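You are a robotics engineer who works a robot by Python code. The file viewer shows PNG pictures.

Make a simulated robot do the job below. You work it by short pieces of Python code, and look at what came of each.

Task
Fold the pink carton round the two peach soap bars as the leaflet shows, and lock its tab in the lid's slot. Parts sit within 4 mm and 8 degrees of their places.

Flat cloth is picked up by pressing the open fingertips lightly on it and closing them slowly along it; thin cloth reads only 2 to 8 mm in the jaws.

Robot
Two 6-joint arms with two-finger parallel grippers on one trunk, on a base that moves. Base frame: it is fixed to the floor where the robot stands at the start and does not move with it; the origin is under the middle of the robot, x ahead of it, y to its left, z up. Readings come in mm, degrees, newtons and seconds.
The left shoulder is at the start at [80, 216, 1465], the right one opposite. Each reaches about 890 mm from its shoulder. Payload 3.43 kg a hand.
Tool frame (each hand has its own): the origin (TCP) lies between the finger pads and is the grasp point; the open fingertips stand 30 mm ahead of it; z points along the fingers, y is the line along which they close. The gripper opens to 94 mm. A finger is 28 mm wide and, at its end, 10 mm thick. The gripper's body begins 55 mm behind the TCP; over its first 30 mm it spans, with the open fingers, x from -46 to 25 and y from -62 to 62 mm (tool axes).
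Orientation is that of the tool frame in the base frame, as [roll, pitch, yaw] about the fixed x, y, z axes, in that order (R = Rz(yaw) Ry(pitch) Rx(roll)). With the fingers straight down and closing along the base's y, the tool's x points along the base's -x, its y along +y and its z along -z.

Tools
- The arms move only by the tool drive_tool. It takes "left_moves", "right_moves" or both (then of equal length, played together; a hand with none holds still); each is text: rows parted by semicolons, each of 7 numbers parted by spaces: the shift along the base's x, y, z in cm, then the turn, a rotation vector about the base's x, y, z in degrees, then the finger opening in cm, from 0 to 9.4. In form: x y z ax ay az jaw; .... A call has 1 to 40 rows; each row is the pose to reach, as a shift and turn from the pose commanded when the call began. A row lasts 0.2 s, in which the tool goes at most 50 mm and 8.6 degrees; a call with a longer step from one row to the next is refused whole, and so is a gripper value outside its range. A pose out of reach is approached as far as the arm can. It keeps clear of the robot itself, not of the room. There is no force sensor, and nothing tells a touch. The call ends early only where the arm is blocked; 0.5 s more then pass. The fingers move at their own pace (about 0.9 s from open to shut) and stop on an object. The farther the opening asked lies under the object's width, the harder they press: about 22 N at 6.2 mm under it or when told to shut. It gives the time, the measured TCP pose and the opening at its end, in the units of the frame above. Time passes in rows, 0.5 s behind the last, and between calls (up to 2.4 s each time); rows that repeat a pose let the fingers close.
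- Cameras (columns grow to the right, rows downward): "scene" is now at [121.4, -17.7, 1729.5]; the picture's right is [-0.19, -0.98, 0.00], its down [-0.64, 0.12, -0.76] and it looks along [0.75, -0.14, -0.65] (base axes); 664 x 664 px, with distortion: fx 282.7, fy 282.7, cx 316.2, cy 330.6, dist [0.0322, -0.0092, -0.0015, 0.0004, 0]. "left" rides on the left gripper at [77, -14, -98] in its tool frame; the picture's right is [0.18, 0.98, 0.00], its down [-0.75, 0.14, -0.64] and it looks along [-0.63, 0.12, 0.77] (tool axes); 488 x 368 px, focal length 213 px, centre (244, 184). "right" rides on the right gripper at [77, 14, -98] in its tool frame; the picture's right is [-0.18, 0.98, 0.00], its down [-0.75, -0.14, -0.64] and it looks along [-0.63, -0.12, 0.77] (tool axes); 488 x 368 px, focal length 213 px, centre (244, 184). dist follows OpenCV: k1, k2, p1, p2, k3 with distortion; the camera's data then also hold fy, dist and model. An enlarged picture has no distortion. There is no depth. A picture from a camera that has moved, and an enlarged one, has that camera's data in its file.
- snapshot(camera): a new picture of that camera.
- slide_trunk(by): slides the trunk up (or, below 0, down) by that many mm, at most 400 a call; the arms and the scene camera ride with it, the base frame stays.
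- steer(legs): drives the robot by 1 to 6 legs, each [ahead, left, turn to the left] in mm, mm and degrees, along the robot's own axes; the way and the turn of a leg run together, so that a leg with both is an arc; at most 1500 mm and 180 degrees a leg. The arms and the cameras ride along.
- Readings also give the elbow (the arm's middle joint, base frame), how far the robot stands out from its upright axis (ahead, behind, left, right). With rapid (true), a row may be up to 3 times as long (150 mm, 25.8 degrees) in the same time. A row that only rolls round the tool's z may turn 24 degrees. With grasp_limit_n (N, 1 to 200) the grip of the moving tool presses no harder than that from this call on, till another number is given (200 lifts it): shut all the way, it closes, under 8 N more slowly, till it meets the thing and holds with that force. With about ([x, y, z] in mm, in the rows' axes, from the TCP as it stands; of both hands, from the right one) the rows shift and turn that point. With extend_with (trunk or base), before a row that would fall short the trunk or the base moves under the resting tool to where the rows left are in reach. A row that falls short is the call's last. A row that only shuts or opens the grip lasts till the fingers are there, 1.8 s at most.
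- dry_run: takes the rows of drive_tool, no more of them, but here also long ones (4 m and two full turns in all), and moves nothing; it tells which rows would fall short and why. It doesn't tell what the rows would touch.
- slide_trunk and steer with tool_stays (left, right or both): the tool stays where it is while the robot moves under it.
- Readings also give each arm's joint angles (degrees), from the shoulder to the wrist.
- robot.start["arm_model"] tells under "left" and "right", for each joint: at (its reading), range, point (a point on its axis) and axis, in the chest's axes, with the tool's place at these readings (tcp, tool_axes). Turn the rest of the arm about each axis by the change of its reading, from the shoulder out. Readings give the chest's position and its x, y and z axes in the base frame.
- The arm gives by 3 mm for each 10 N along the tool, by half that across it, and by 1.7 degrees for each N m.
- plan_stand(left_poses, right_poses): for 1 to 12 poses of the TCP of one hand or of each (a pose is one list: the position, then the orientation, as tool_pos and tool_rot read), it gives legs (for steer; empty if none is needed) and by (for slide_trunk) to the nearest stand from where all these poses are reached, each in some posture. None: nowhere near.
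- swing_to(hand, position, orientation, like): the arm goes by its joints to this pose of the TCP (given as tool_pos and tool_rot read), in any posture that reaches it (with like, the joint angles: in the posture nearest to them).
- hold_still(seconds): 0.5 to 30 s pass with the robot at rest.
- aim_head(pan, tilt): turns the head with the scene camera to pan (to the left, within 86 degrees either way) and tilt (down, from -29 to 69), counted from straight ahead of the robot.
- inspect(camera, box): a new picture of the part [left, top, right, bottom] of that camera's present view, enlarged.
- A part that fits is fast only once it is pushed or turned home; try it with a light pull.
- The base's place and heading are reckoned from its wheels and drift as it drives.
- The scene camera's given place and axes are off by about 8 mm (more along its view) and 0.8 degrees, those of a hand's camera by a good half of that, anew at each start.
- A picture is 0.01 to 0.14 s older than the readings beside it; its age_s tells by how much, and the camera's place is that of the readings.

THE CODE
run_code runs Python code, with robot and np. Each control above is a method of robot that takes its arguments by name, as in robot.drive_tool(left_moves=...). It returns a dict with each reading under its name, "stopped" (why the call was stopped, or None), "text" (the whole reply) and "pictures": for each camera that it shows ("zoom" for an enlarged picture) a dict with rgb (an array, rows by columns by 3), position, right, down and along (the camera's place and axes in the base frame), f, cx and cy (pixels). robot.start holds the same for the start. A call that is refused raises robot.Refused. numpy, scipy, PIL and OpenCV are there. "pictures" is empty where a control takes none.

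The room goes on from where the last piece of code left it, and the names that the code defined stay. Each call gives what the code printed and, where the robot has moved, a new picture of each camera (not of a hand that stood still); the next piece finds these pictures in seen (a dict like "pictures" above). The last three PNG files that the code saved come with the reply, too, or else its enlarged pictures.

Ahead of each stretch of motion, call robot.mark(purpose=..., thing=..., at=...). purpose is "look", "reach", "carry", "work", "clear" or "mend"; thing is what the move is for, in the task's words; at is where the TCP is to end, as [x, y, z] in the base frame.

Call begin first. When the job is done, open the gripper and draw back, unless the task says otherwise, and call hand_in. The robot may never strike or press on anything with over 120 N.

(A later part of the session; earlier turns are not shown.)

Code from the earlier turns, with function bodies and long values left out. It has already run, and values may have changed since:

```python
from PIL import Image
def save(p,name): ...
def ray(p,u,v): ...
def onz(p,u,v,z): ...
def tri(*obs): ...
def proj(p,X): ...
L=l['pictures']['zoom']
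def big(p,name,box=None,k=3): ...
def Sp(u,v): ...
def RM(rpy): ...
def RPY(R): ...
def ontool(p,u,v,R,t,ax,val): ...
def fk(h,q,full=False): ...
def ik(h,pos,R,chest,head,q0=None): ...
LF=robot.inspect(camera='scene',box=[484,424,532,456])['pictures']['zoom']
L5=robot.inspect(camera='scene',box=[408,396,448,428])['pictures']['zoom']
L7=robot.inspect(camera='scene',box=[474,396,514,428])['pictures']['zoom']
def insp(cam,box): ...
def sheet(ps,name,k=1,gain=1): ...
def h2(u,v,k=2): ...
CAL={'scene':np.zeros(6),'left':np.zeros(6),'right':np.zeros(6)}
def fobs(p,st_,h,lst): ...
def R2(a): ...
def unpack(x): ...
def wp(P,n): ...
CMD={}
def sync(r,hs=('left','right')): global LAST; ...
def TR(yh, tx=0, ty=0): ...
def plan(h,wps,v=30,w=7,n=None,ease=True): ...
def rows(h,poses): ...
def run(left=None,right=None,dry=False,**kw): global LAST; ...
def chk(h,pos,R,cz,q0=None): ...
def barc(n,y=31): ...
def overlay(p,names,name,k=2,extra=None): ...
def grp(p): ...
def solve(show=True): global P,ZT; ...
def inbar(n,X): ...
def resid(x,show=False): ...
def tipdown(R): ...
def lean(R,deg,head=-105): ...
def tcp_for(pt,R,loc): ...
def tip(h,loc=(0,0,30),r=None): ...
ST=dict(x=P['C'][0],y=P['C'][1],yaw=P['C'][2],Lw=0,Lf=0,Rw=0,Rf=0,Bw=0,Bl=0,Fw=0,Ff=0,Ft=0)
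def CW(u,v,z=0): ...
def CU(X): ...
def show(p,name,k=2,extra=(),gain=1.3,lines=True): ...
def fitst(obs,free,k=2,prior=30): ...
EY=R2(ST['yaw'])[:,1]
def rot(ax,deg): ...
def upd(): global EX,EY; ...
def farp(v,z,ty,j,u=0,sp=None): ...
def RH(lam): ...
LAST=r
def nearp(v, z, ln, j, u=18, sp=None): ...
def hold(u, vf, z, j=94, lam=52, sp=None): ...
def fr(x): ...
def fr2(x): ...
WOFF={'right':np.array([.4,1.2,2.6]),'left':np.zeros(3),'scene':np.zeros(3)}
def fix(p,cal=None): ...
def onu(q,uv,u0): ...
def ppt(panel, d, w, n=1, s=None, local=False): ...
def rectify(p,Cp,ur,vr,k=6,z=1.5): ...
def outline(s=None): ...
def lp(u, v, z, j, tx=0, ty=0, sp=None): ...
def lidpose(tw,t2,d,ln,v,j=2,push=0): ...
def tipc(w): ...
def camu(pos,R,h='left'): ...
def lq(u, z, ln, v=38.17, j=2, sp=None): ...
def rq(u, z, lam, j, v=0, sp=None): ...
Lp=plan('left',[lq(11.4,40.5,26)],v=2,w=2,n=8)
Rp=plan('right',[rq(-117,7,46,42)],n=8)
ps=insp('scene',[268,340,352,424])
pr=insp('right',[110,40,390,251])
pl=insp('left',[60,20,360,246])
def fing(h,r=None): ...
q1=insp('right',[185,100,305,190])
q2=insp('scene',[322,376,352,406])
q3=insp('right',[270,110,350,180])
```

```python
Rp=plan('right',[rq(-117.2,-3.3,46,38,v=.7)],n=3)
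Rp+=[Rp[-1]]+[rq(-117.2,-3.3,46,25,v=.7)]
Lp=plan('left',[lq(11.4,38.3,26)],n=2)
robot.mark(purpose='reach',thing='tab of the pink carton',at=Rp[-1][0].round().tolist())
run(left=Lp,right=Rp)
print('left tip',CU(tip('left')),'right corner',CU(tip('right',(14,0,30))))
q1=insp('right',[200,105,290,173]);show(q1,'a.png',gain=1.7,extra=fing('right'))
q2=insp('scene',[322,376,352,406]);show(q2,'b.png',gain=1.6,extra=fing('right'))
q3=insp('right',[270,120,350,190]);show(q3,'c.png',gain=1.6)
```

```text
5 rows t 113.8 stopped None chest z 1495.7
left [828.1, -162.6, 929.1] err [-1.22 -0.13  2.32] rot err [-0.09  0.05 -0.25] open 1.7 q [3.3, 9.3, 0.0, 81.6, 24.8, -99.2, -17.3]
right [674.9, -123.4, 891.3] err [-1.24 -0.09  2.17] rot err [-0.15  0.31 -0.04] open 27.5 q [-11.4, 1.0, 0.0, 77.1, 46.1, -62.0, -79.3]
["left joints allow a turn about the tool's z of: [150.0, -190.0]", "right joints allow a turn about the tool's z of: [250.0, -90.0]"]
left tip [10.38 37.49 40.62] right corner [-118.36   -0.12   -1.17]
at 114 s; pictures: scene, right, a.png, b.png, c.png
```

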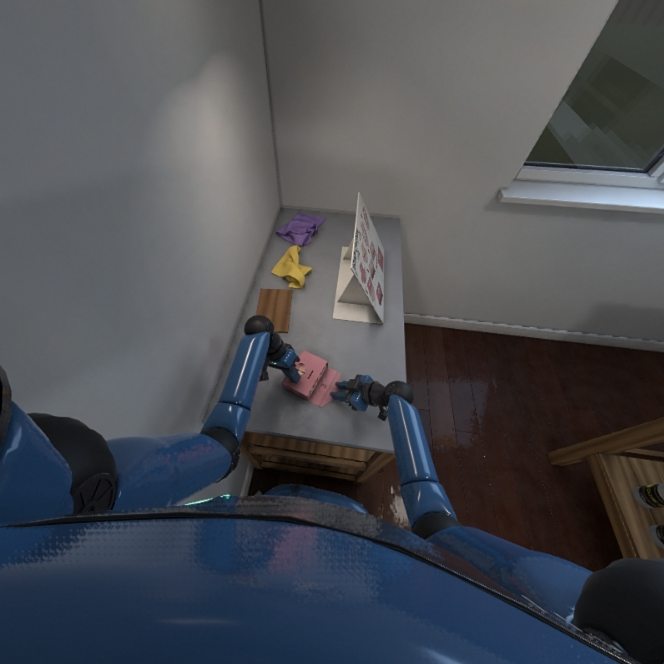

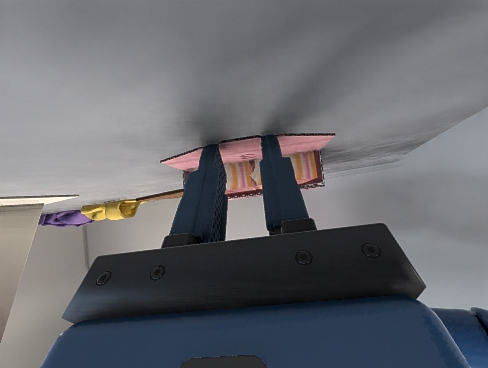

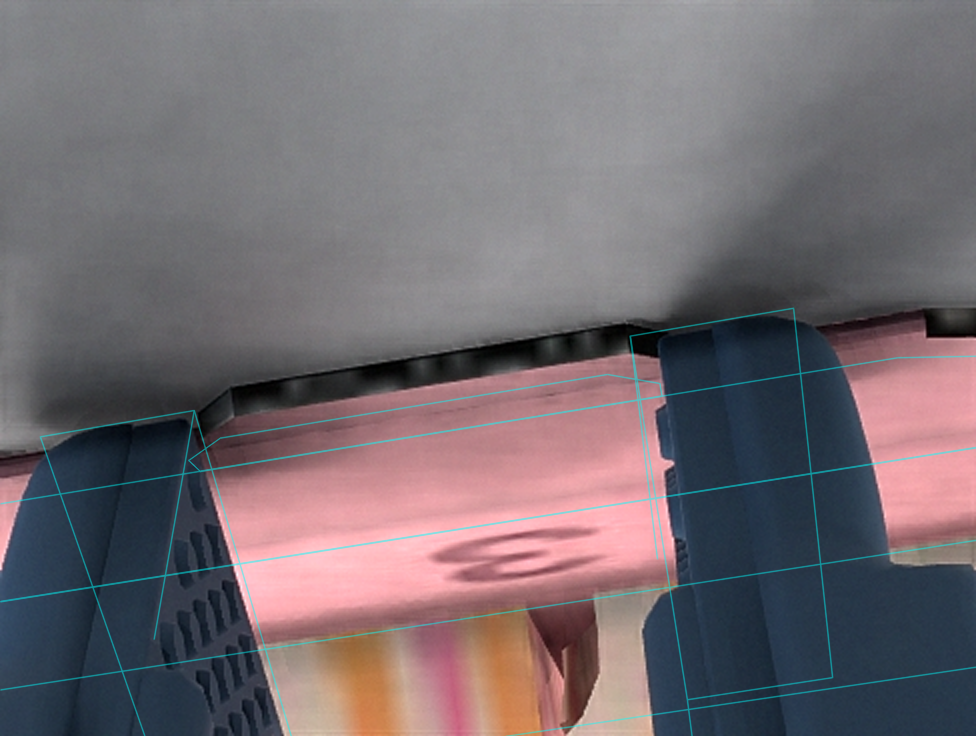

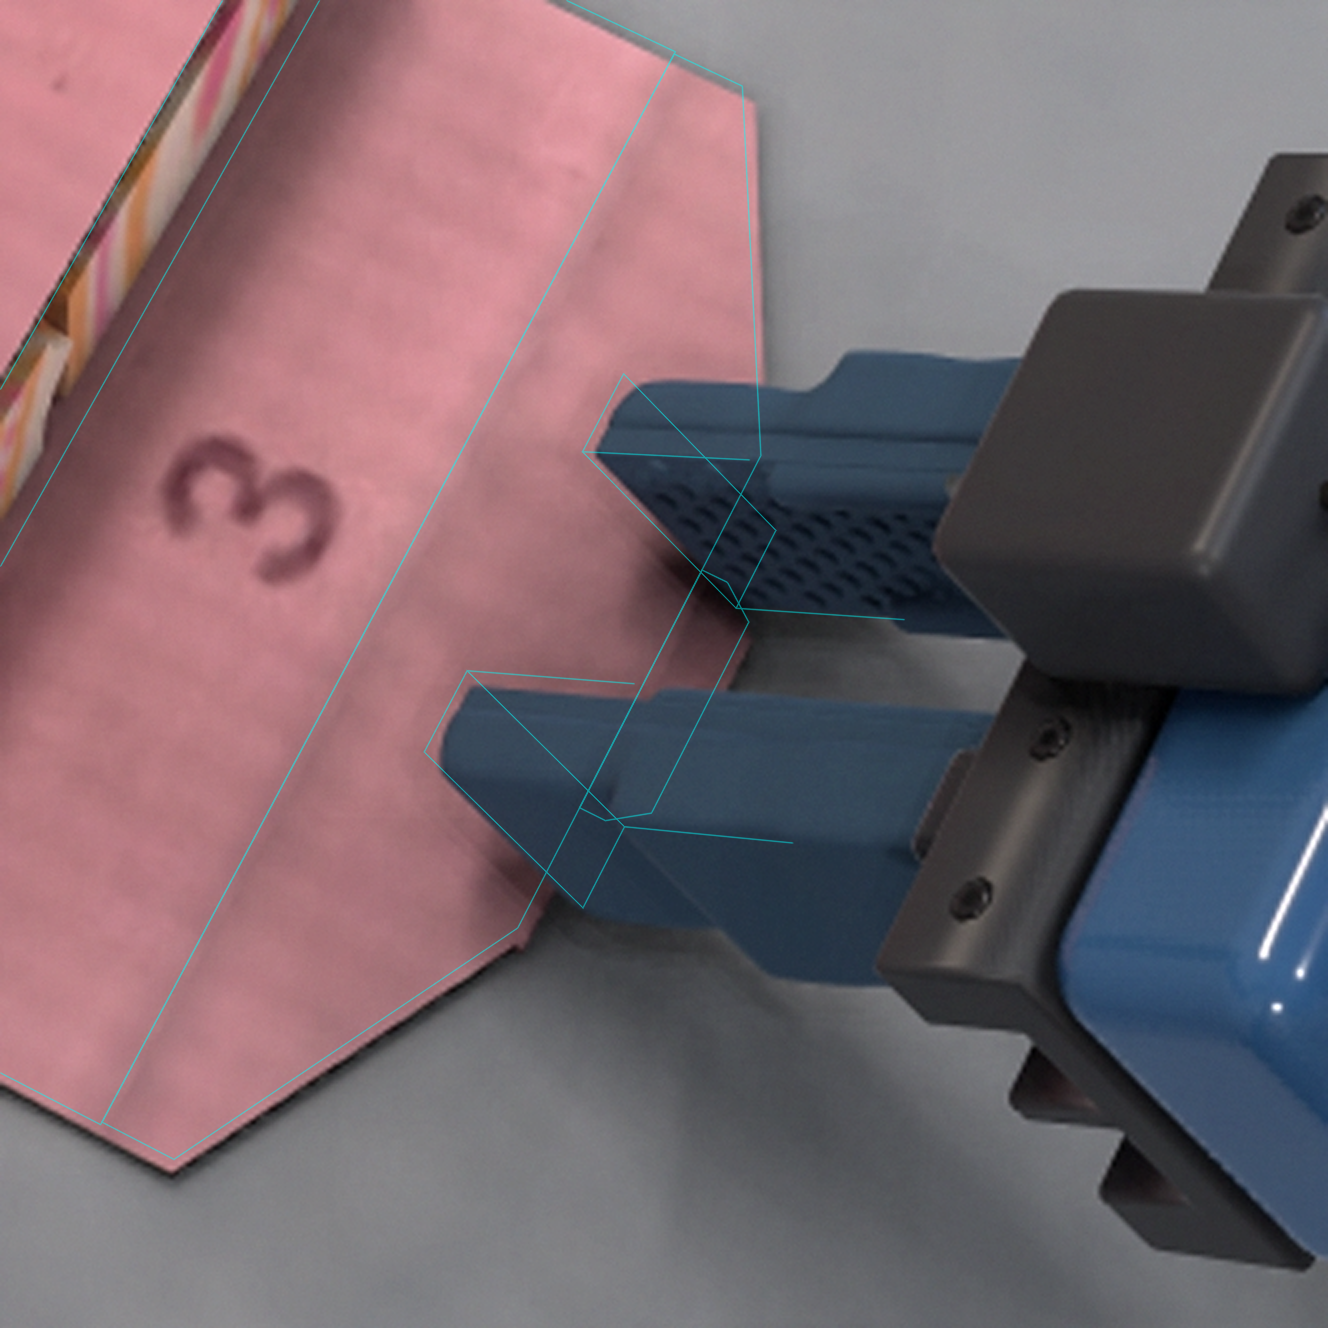

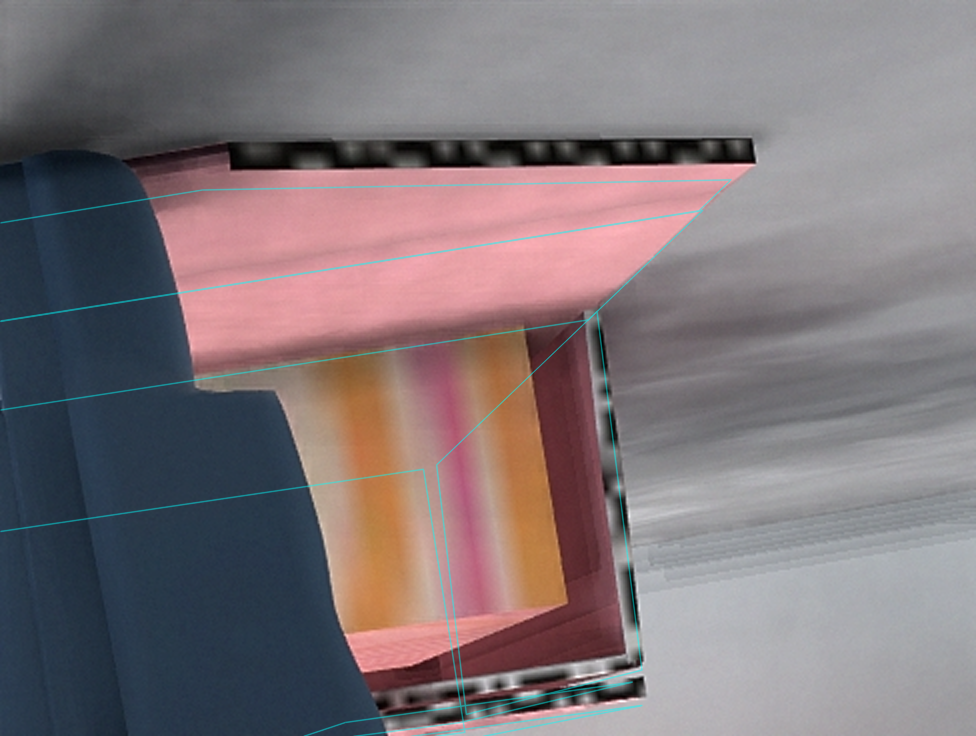

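```python
for n,f in ((L,'a.png'),):
    print(n['rgb'].shape)
    Image.fromarray(np.clip(n['rgb']*1.3,0,255).astype(np.uint8)).resize((1328,1328),Image.BICUBIC).save(f)
p=insp('scene',[364,254,382,284]);im=p['rgb']
Image.fromarray(np.clip(im*1.4,0,255).astype(np.uint8)).rotate(-90,expand=True).save('b.png')
```

```text
(368, 488, 3)
at 114 s; pictures: a.png, b.png
```

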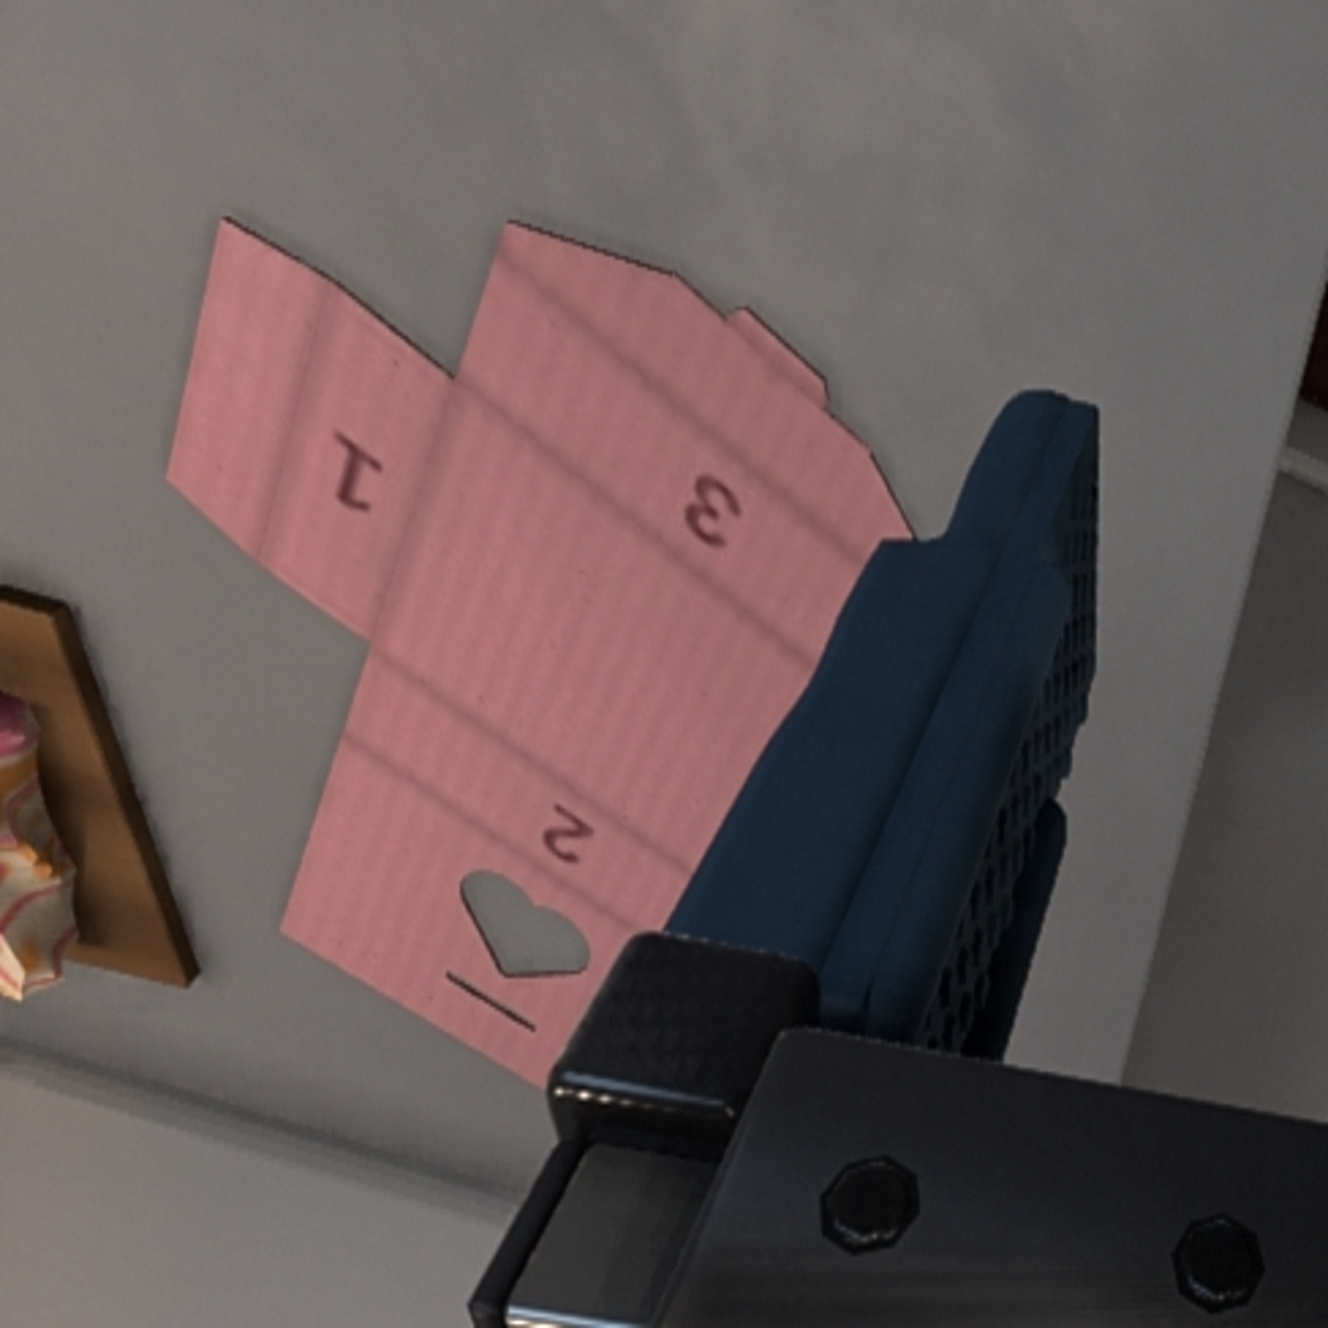

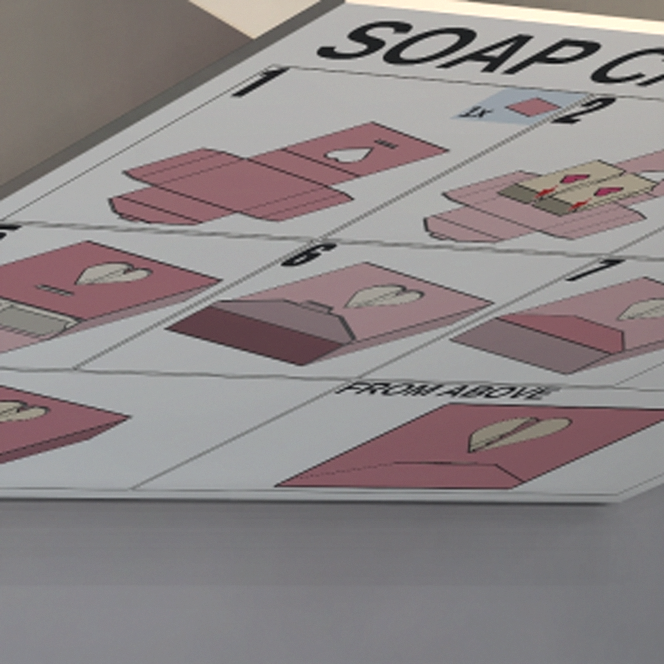

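```python
Rp=[]
for a in (3,9,16,24,32,40,48,54,58):
    t=np.radians(a-.7);Rp.append(rq(-47-70.2*np.cos(t),-2.4+70.2*np.sin(t),46-a*54/58,25,v=.7))
print(chk('right',Rp[-1][0],Rp[-1][1],1495.6))
run(right=Rp,dry=True)
robot.mark(purpose='work',thing='front wall of the pink carton',at=Rp[-1][0].round().tolist())
run(right=Rp)
print('left tip',CU(tip('left')),'right corner',CU(tip('right',(14,0,30))))
ST['Fw']=57;ST['Bl']=89.8
q1=insp('right',[140,40,380,221]);show(q1,'a.png',gain=1.7,extra=fing('right'))
q2=insp('scene',[268,340,352,424]);show(q2,'b.png',gain=1.3,extra=fing('right'))
q3=insp('left',[90,40,290,191]);show(q3,'c.png',gain=1.5,extra=fing('right'))
```

```text
([-36.0, 25.0, 0.0, 66.0, -5.0, -97.0, -38.0], np.float64(0.0))
9 rows: every row is in reach
9 rows t 115.9 stopped None chest z 1495.9
right [731.7, -153.7, 948.6] err [ 0.7  -1.15  2.65] rot err [-0.05 -0.09  0.05] open 24.4 q [-36.3, 24.9, 0.0, 66.0, -5.0, -97.1, -38.2]
["right joints allow a turn about the tool's z of: [210.0, -130.0]"]
left tip [12.05 38.43 40.17] right corner [-83.72  -0.01  59.29]
at 116 s; pictures: scene, right, a.png, b.png, c.png
```

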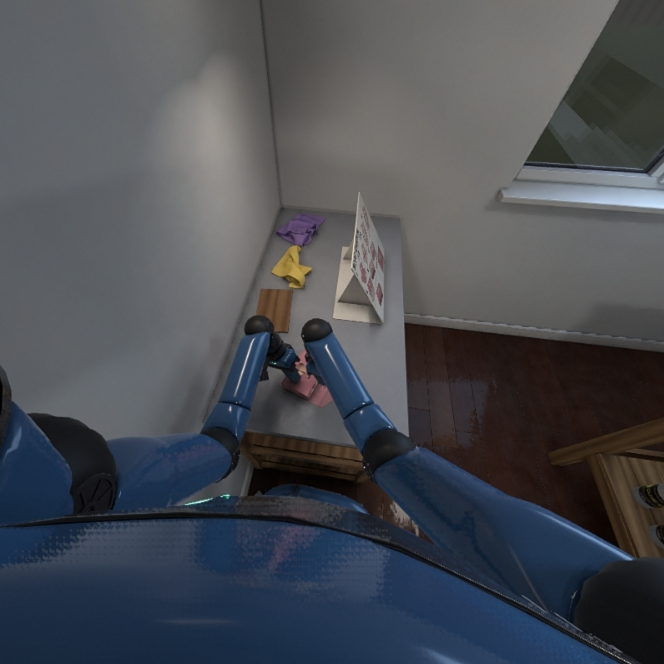

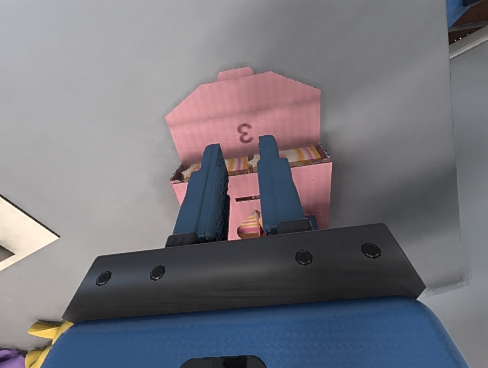

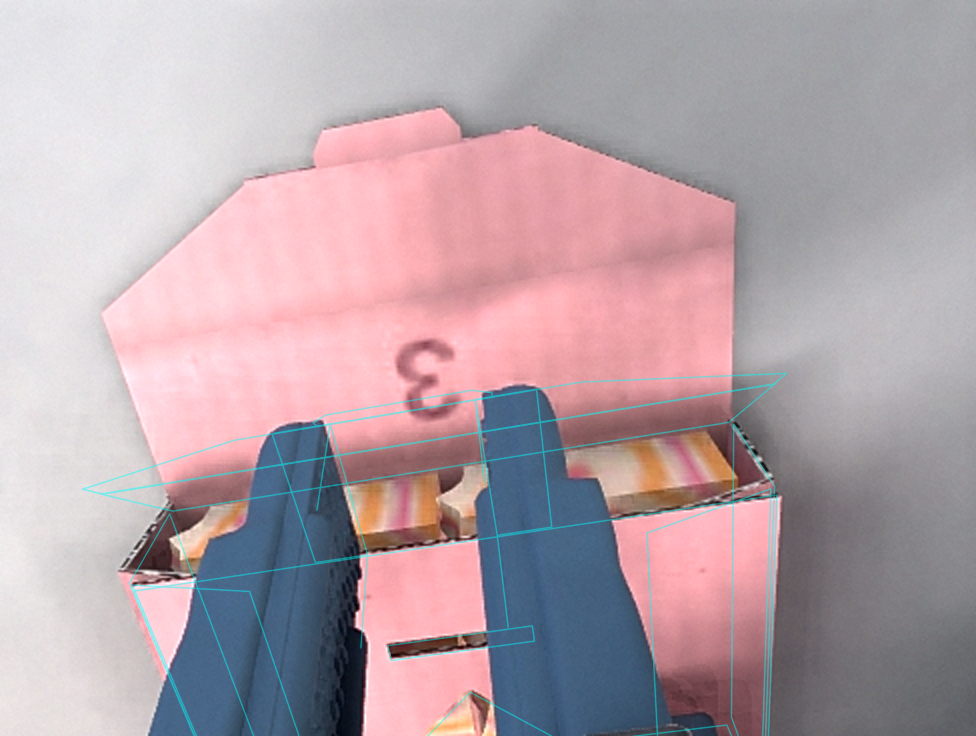

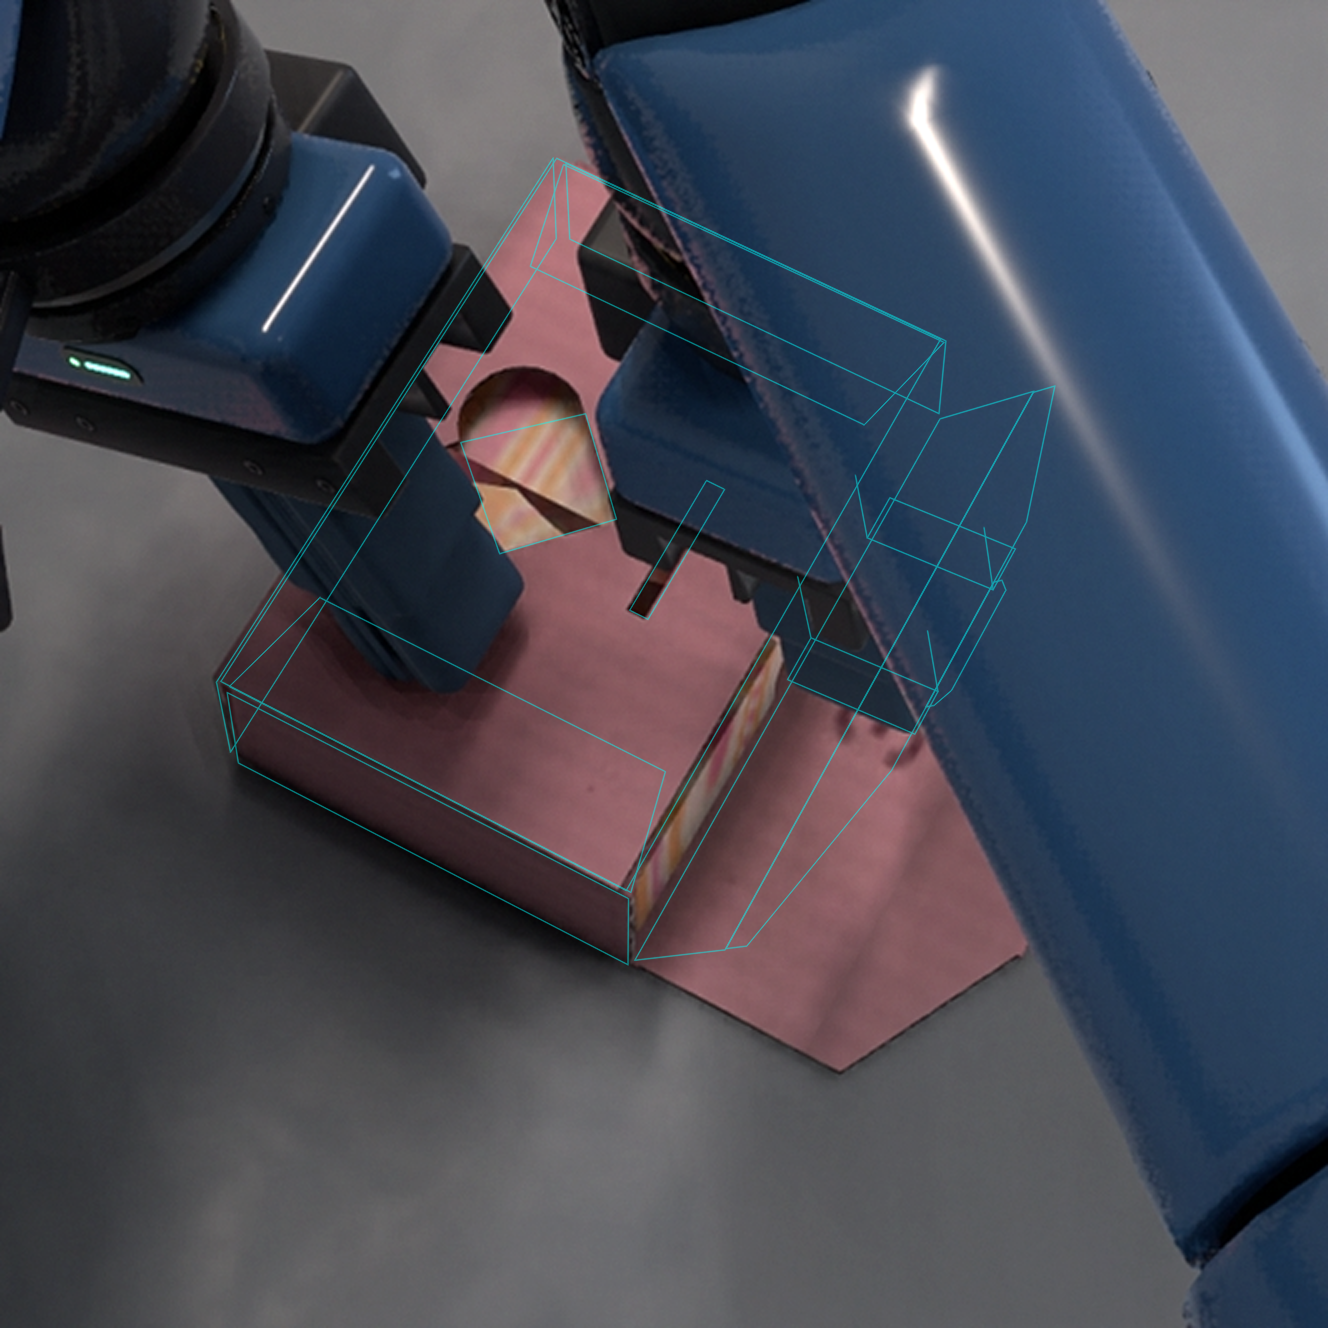

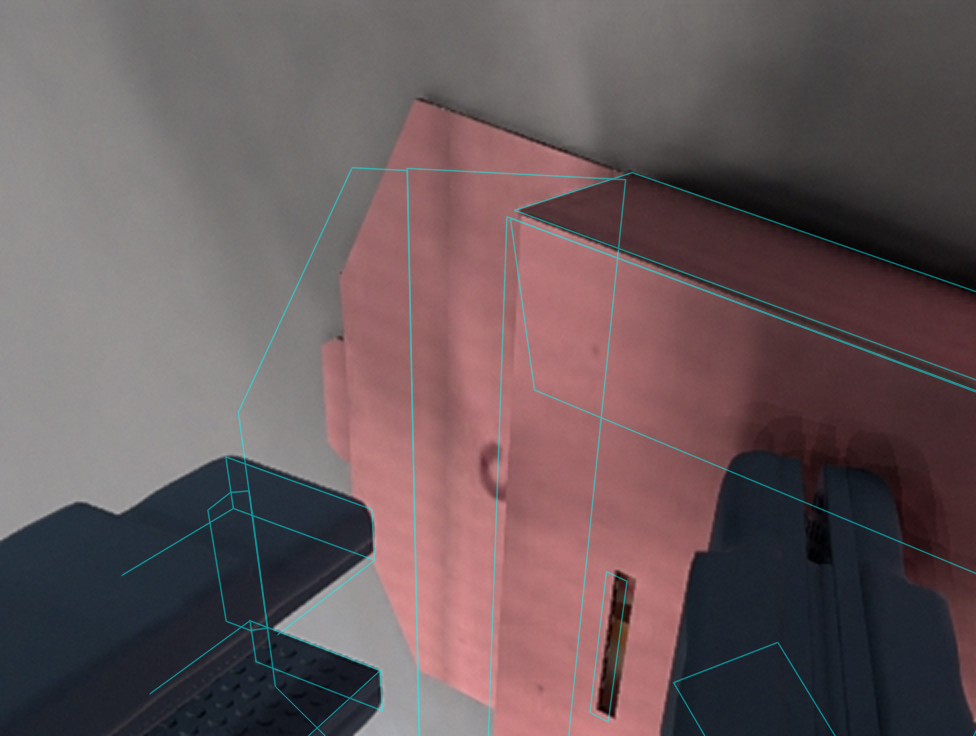

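```python
ST['Fw']=0
q2=insp('scene',[322,376,352,406]);show(q2,'b.png',gain=1.6)
q1=insp('right',[160,55,340,191]);show(q1,'a.png',gain=1.3)
q3=insp('left',[140,50,240,125]);show(q3,'c.png',gain=1.5)
```

```text
at 116 s; pictures: b.png, a.png, c.png
```

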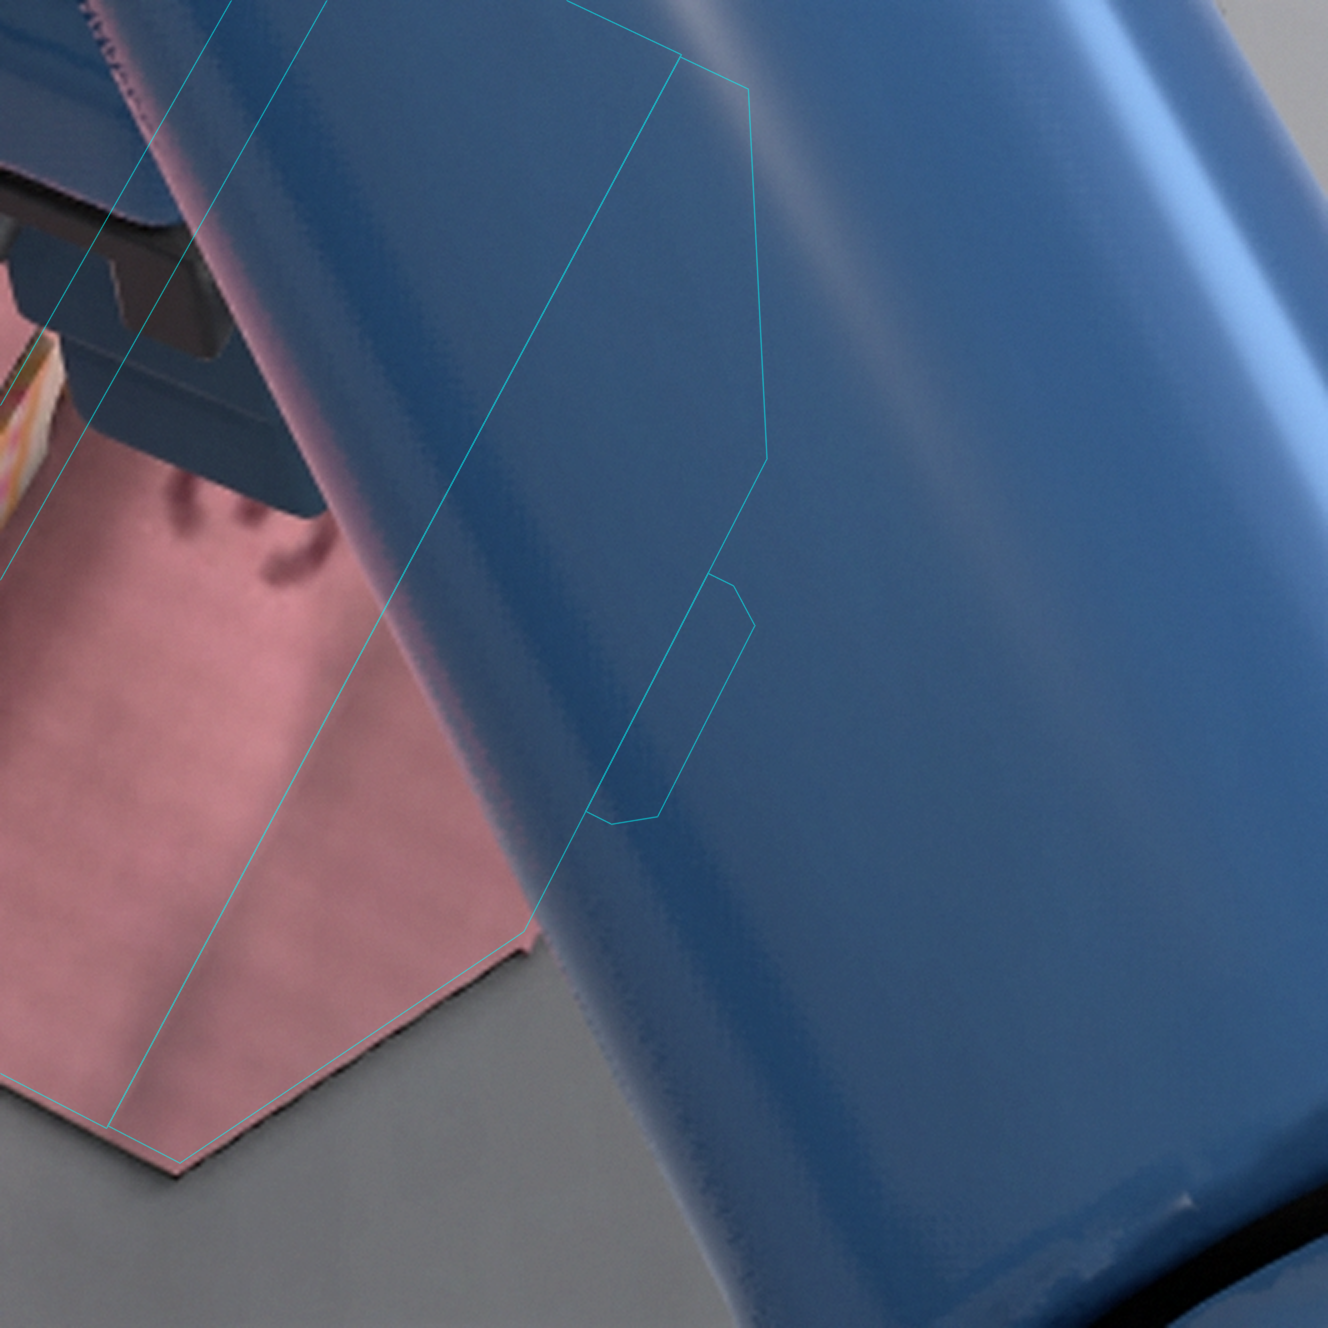

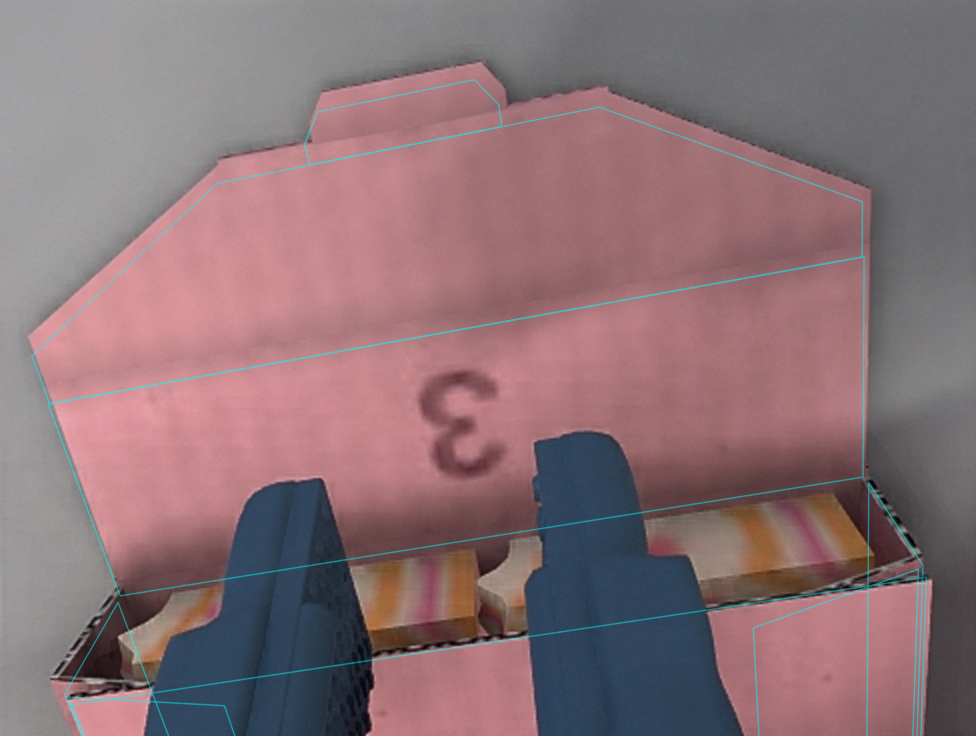

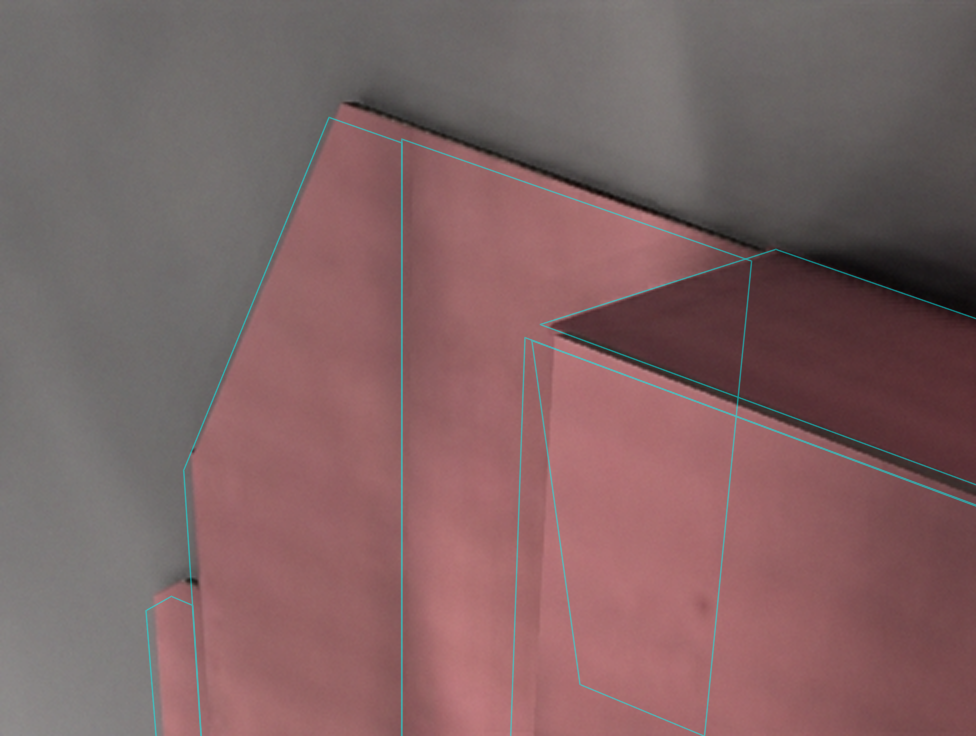

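```python
def ru(u,z,ln,g,v=0,sp=None):   # right, closing along u; commanded tip edge of the front (-u) pad; ln>0 leans toward +u
    R=rot(EY,ln)@TR(ST['yaw']);w=(tcp_for(CW(u,v,z),R,(0,-g/2,30)),R,g);return w+((sp,) if sp else ())
def pe(r=None):
    r=r or LAST;return CU(tip('right',(0,-r['right_opening']/2,30),r))
W=ru(-124.5,3,-3.4,24.4,v=.7);W=(W[0],W[1],25)
print(chk('right',W[0],W[1],1495.6))
Rp=plan('right',[W],w=7.8)
run(right=Rp,dry=True)
robot.mark(purpose='mend',thing='tab of the pink carton',at=Rp[-1][0].round().tolist())
run(right=Rp)
print('left tip',CU(tip('left')),'right pad edge',pe())
q1=insp('right',[130,50,370,231]);show(q1,'a.png',gain=1.5,extra=fing('right'))
q2=insp('right',[200,105,290,173]);show(q2,'b.png',gain=1.7,extra=fing('right'))
q3=insp('left',[120,70,220,145]);show(q3,'c.png',gain=1.5,extra=fing('right'))
```

```text
([-29.0, 14.0, 0.0, 73.0, 2.0, -85.0, 45.0], np.float64(0.0))
13 rows: every row is in reach
13 rows t 119.0 stopped None chest z 1495.9
right [688.1, -130.3, 896.0] err [-1.23  0.04  0.81] rot err [-0.14 -0.04 -0.05] open 24.4 q [-29.0, 13.6, 0.0, 73.9, 2.5, -85.0, 44.8]
["right joints allow a turn about the tool's z of: [120.0, -210.0]"]
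left tip [12.01 38.39 40.14] right pad edge [-125.56    0.11    3.79]
at 119 s; pictures: scene, right, a.png, b.png, c.png
```

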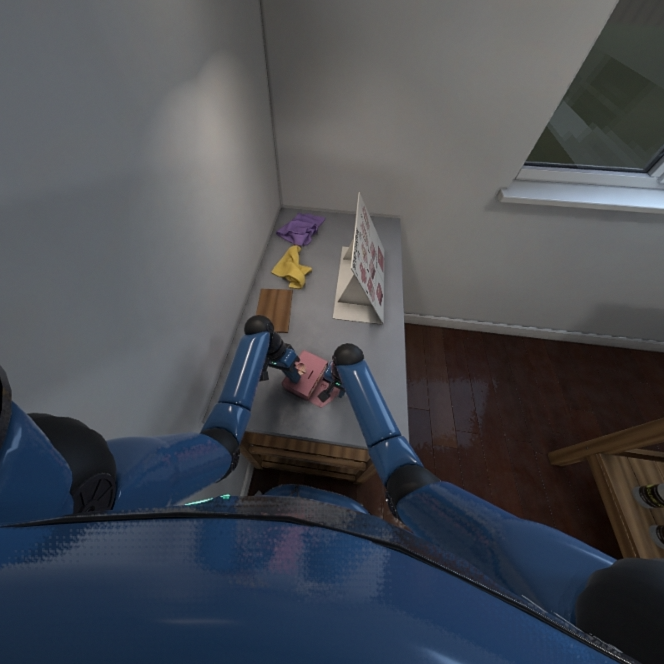

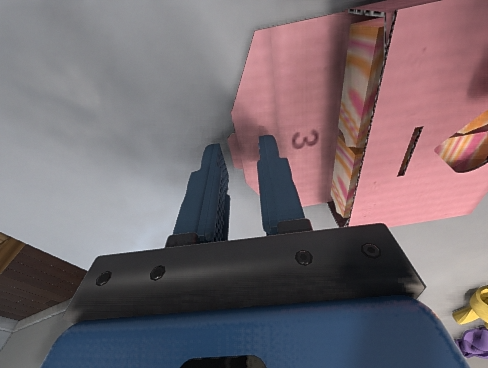

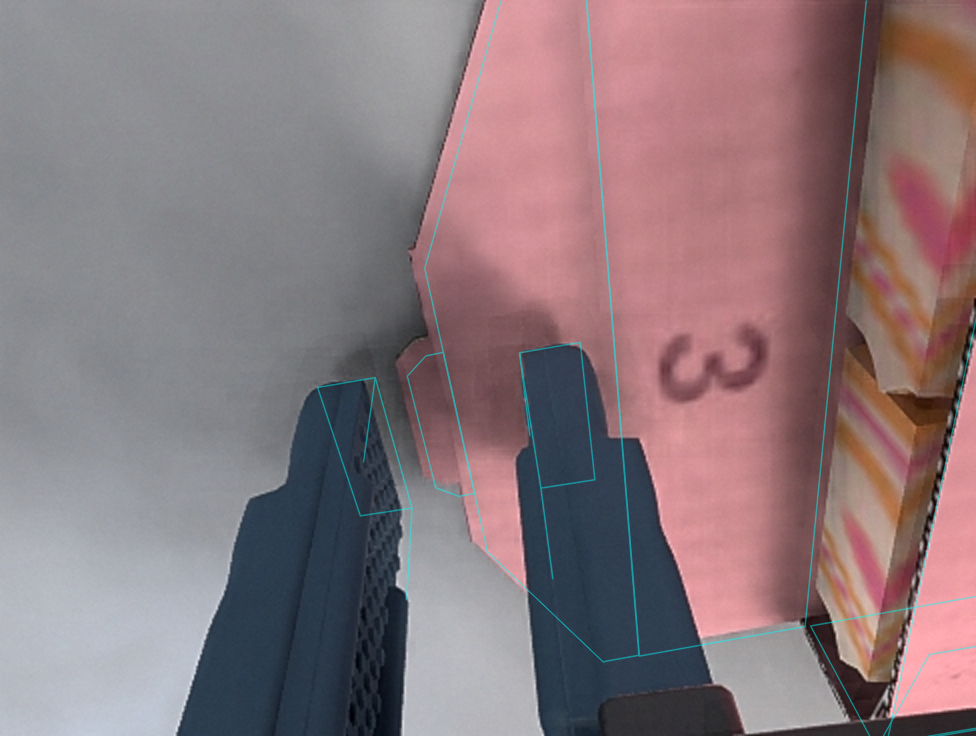

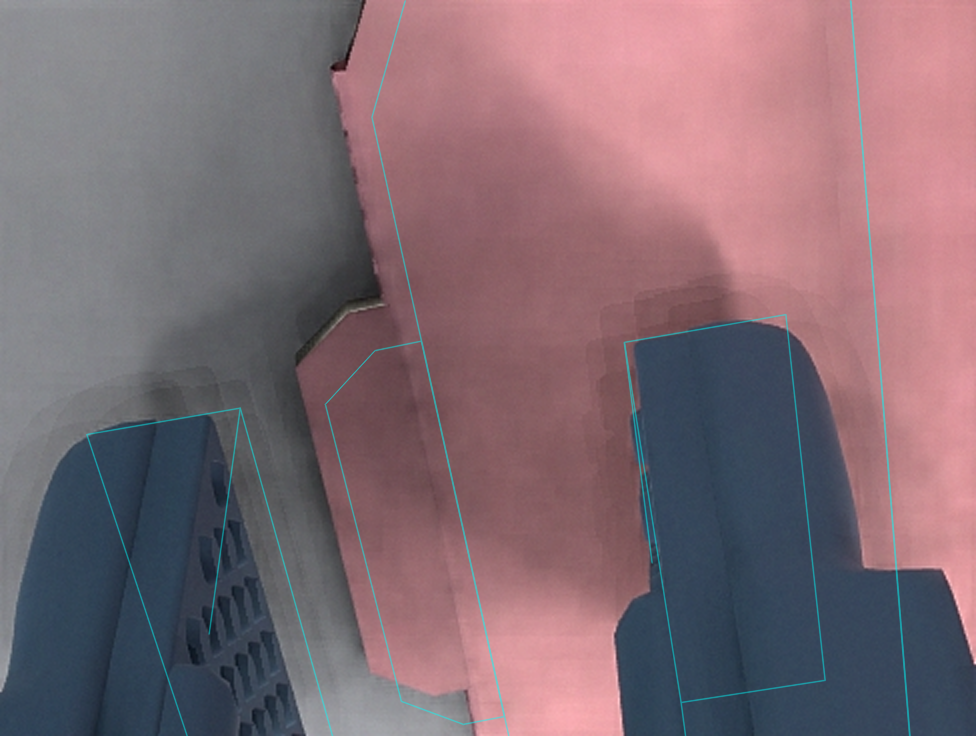

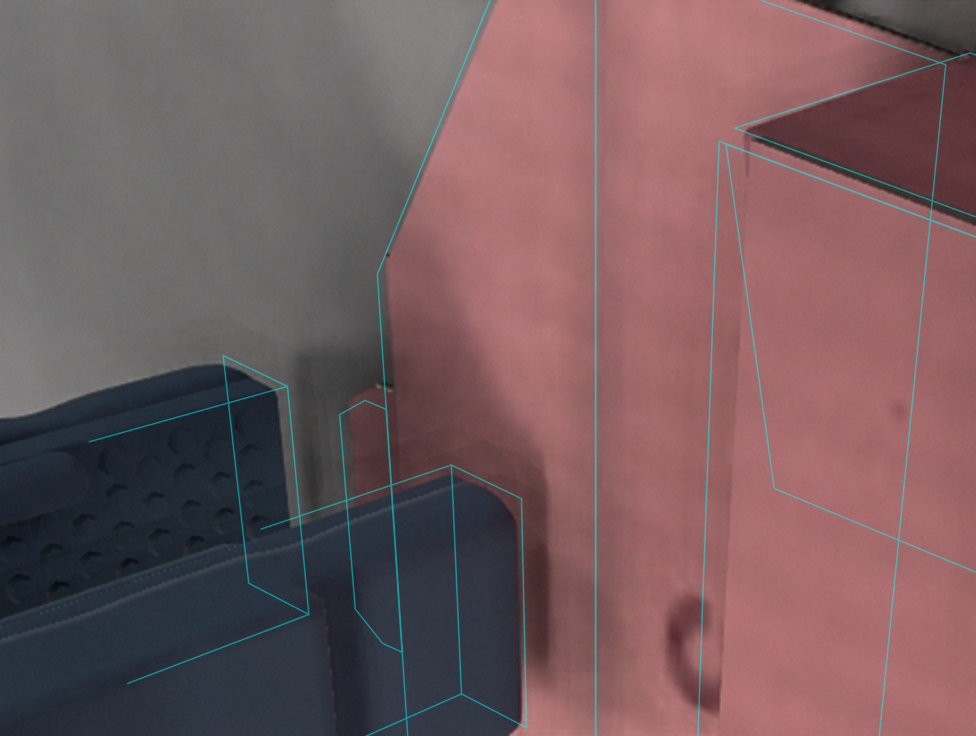

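```python
def ru(u,z,ln,g=25,v=1.7,sp=None):   # right, closing along u; commanded tip edge of the front (-u) pad; ln>0 leans toward +u
    R=rot(EY,ln)@TR(ST['yaw']);w=(tcp_for(CW(u,v,z),R,(0,-(g-.6)/2,30)),R,g);return w+((sp,) if sp else ())
Rp=plan('right',[ru(-122.5,-5,-3.4)],n=3)
robot.mark(purpose='reach',thing='tab of the pink carton',at=Rp[-1][0].round().tolist())
run(right=Rp)
print('left tip',CU(tip('left')),'right pad edge',pe())
q2=insp('right',[200,115,282,177]);show(q2,'b.png',gain=1.9,lines=False)
q3=insp('left',[130,85,212,147]);show(q3,'c.png',gain=1.9,lines=False)
```

```text
3 rows t 119.9 stopped None chest z 1495.3
right [690.9, -130.6, 891.7] err [-0.67 -0.2   4.51] rot err [-0.18  0.09  0.05] open 24.8 q [-29.4, 14.2, 0.0, 71.9, 2.4, -83.7, 44.9]
["right joints allow a turn about the tool's z of: [120.0, -210.0]"]
left tip [12.01 38.34 40.24] right pad edge [-123.2     1.09   -0.5 ]
at 120 s; pictures: scene, right, b.png, c.png
```

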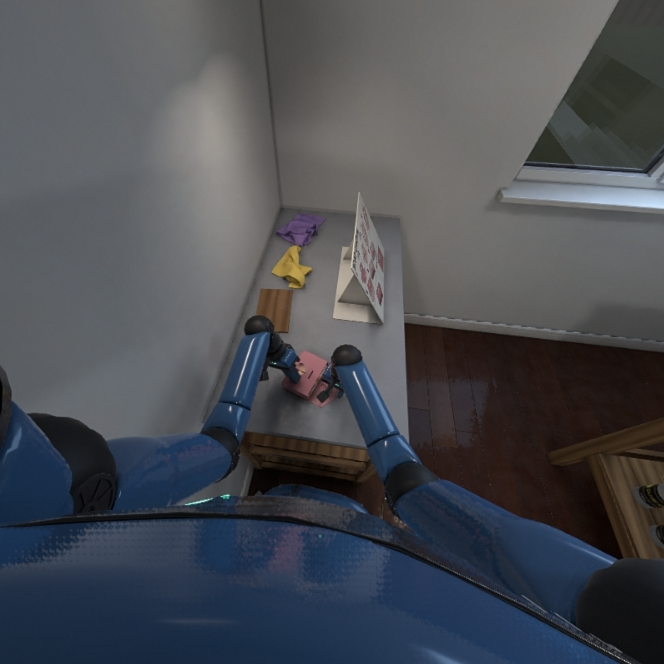

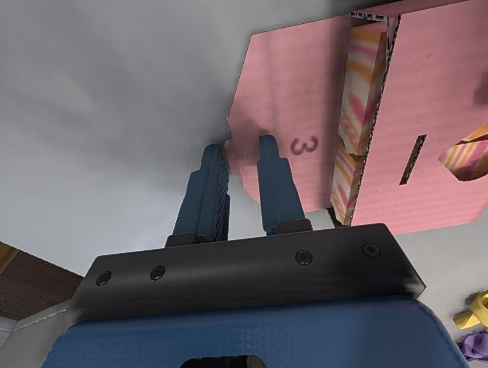

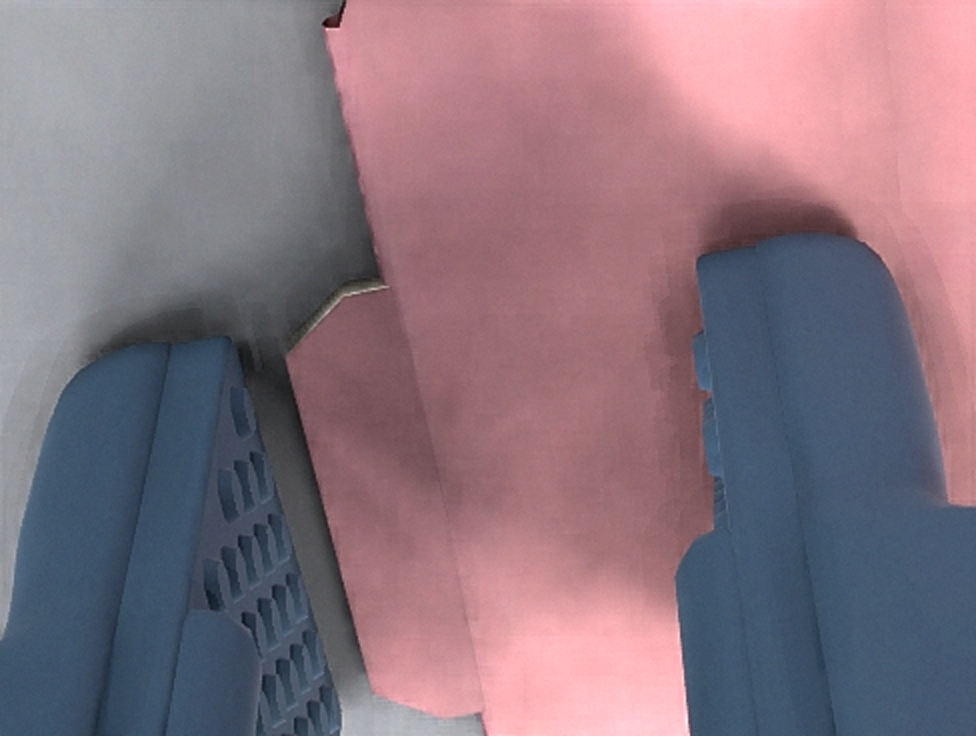

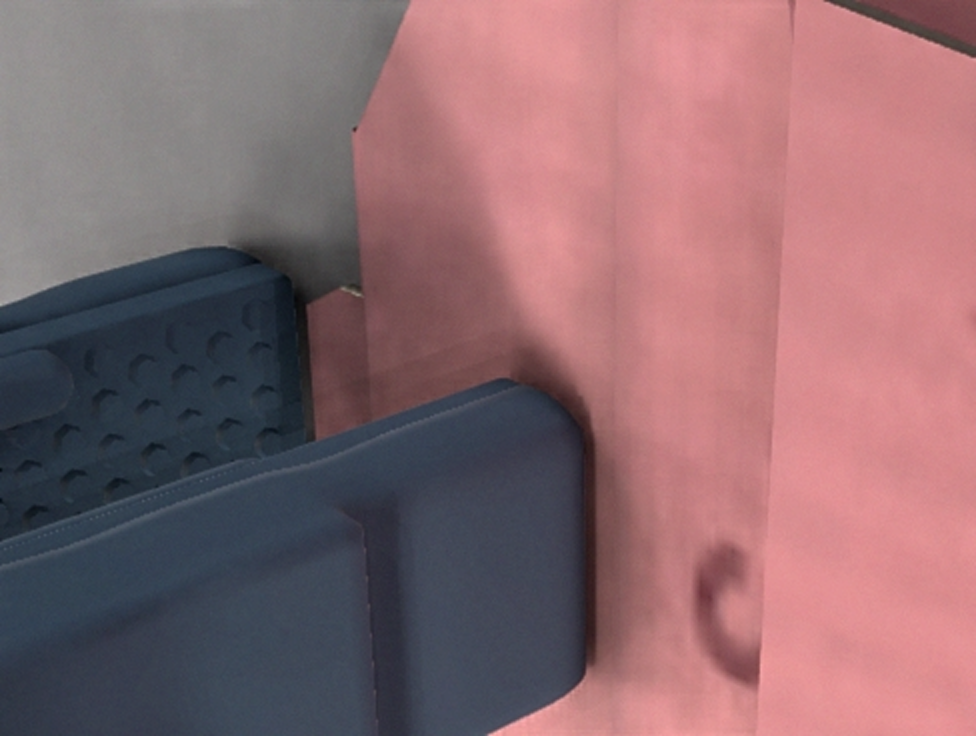

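```python
def rc(uc,ln,g,zc=-2.5,v=1.7,ge=22.2):   # right, closing along u; tips' centre at uc, rear fingertip resting at height zc
    R=rot(EY,ln)@TR(ST['yaw']);s=np.sin(np.radians(ln));z=zc+(ge/2*s if ln<0 else (ge/2+7)*s)
    return (tcp_for(CW(uc,v,z),R,(0,0,30)),R,g)
Rp=[rc(-110.0,-3.4,20.5,-3),rc(-109.4,-3.4,20.5,-3),rc(-109.2,-3.4,20.5,-3),rc(-109.2,-3.4,20.5,-3)]
Rp+=[rc(-109.2+.05*i,a,20.5) for i,a in enumerate((-2,0,2.2,4.5,6.5))]
robot.mark(purpose='work',thing='tab of the pink carton',at=Rp[-1][0].round().tolist())
run(right=Rp)
print('left tip',CU(tip('left')),'right pad edge',pe())
q2=insp('right',[200,115,282,177]);show(q2,'b.png',gain=1.9,lines=False)
q3=insp('left',[130,85,212,147]);show(q3,'c.png',gain=1.9,lines=False)
```

```text
9 rows t 122.5 stopped None chest z 1495.7
right [696.6, -134.6, 894.6] err [-0.7  -1.14  3.73] rot err [-0.05 -0.09 -0.15] open 20.3 q [-32.9, 19.8, 0.0, 64.2, -4.2, -88.9, 49.3]
["right joints allow a turn about the tool's z of: [120.0, -220.0]"]
left tip [12.15 38.34 40.14] right pad edge [-119.12    0.4     4.4 ]
at 122 s; pictures: scene, right, b.png, c.png
```

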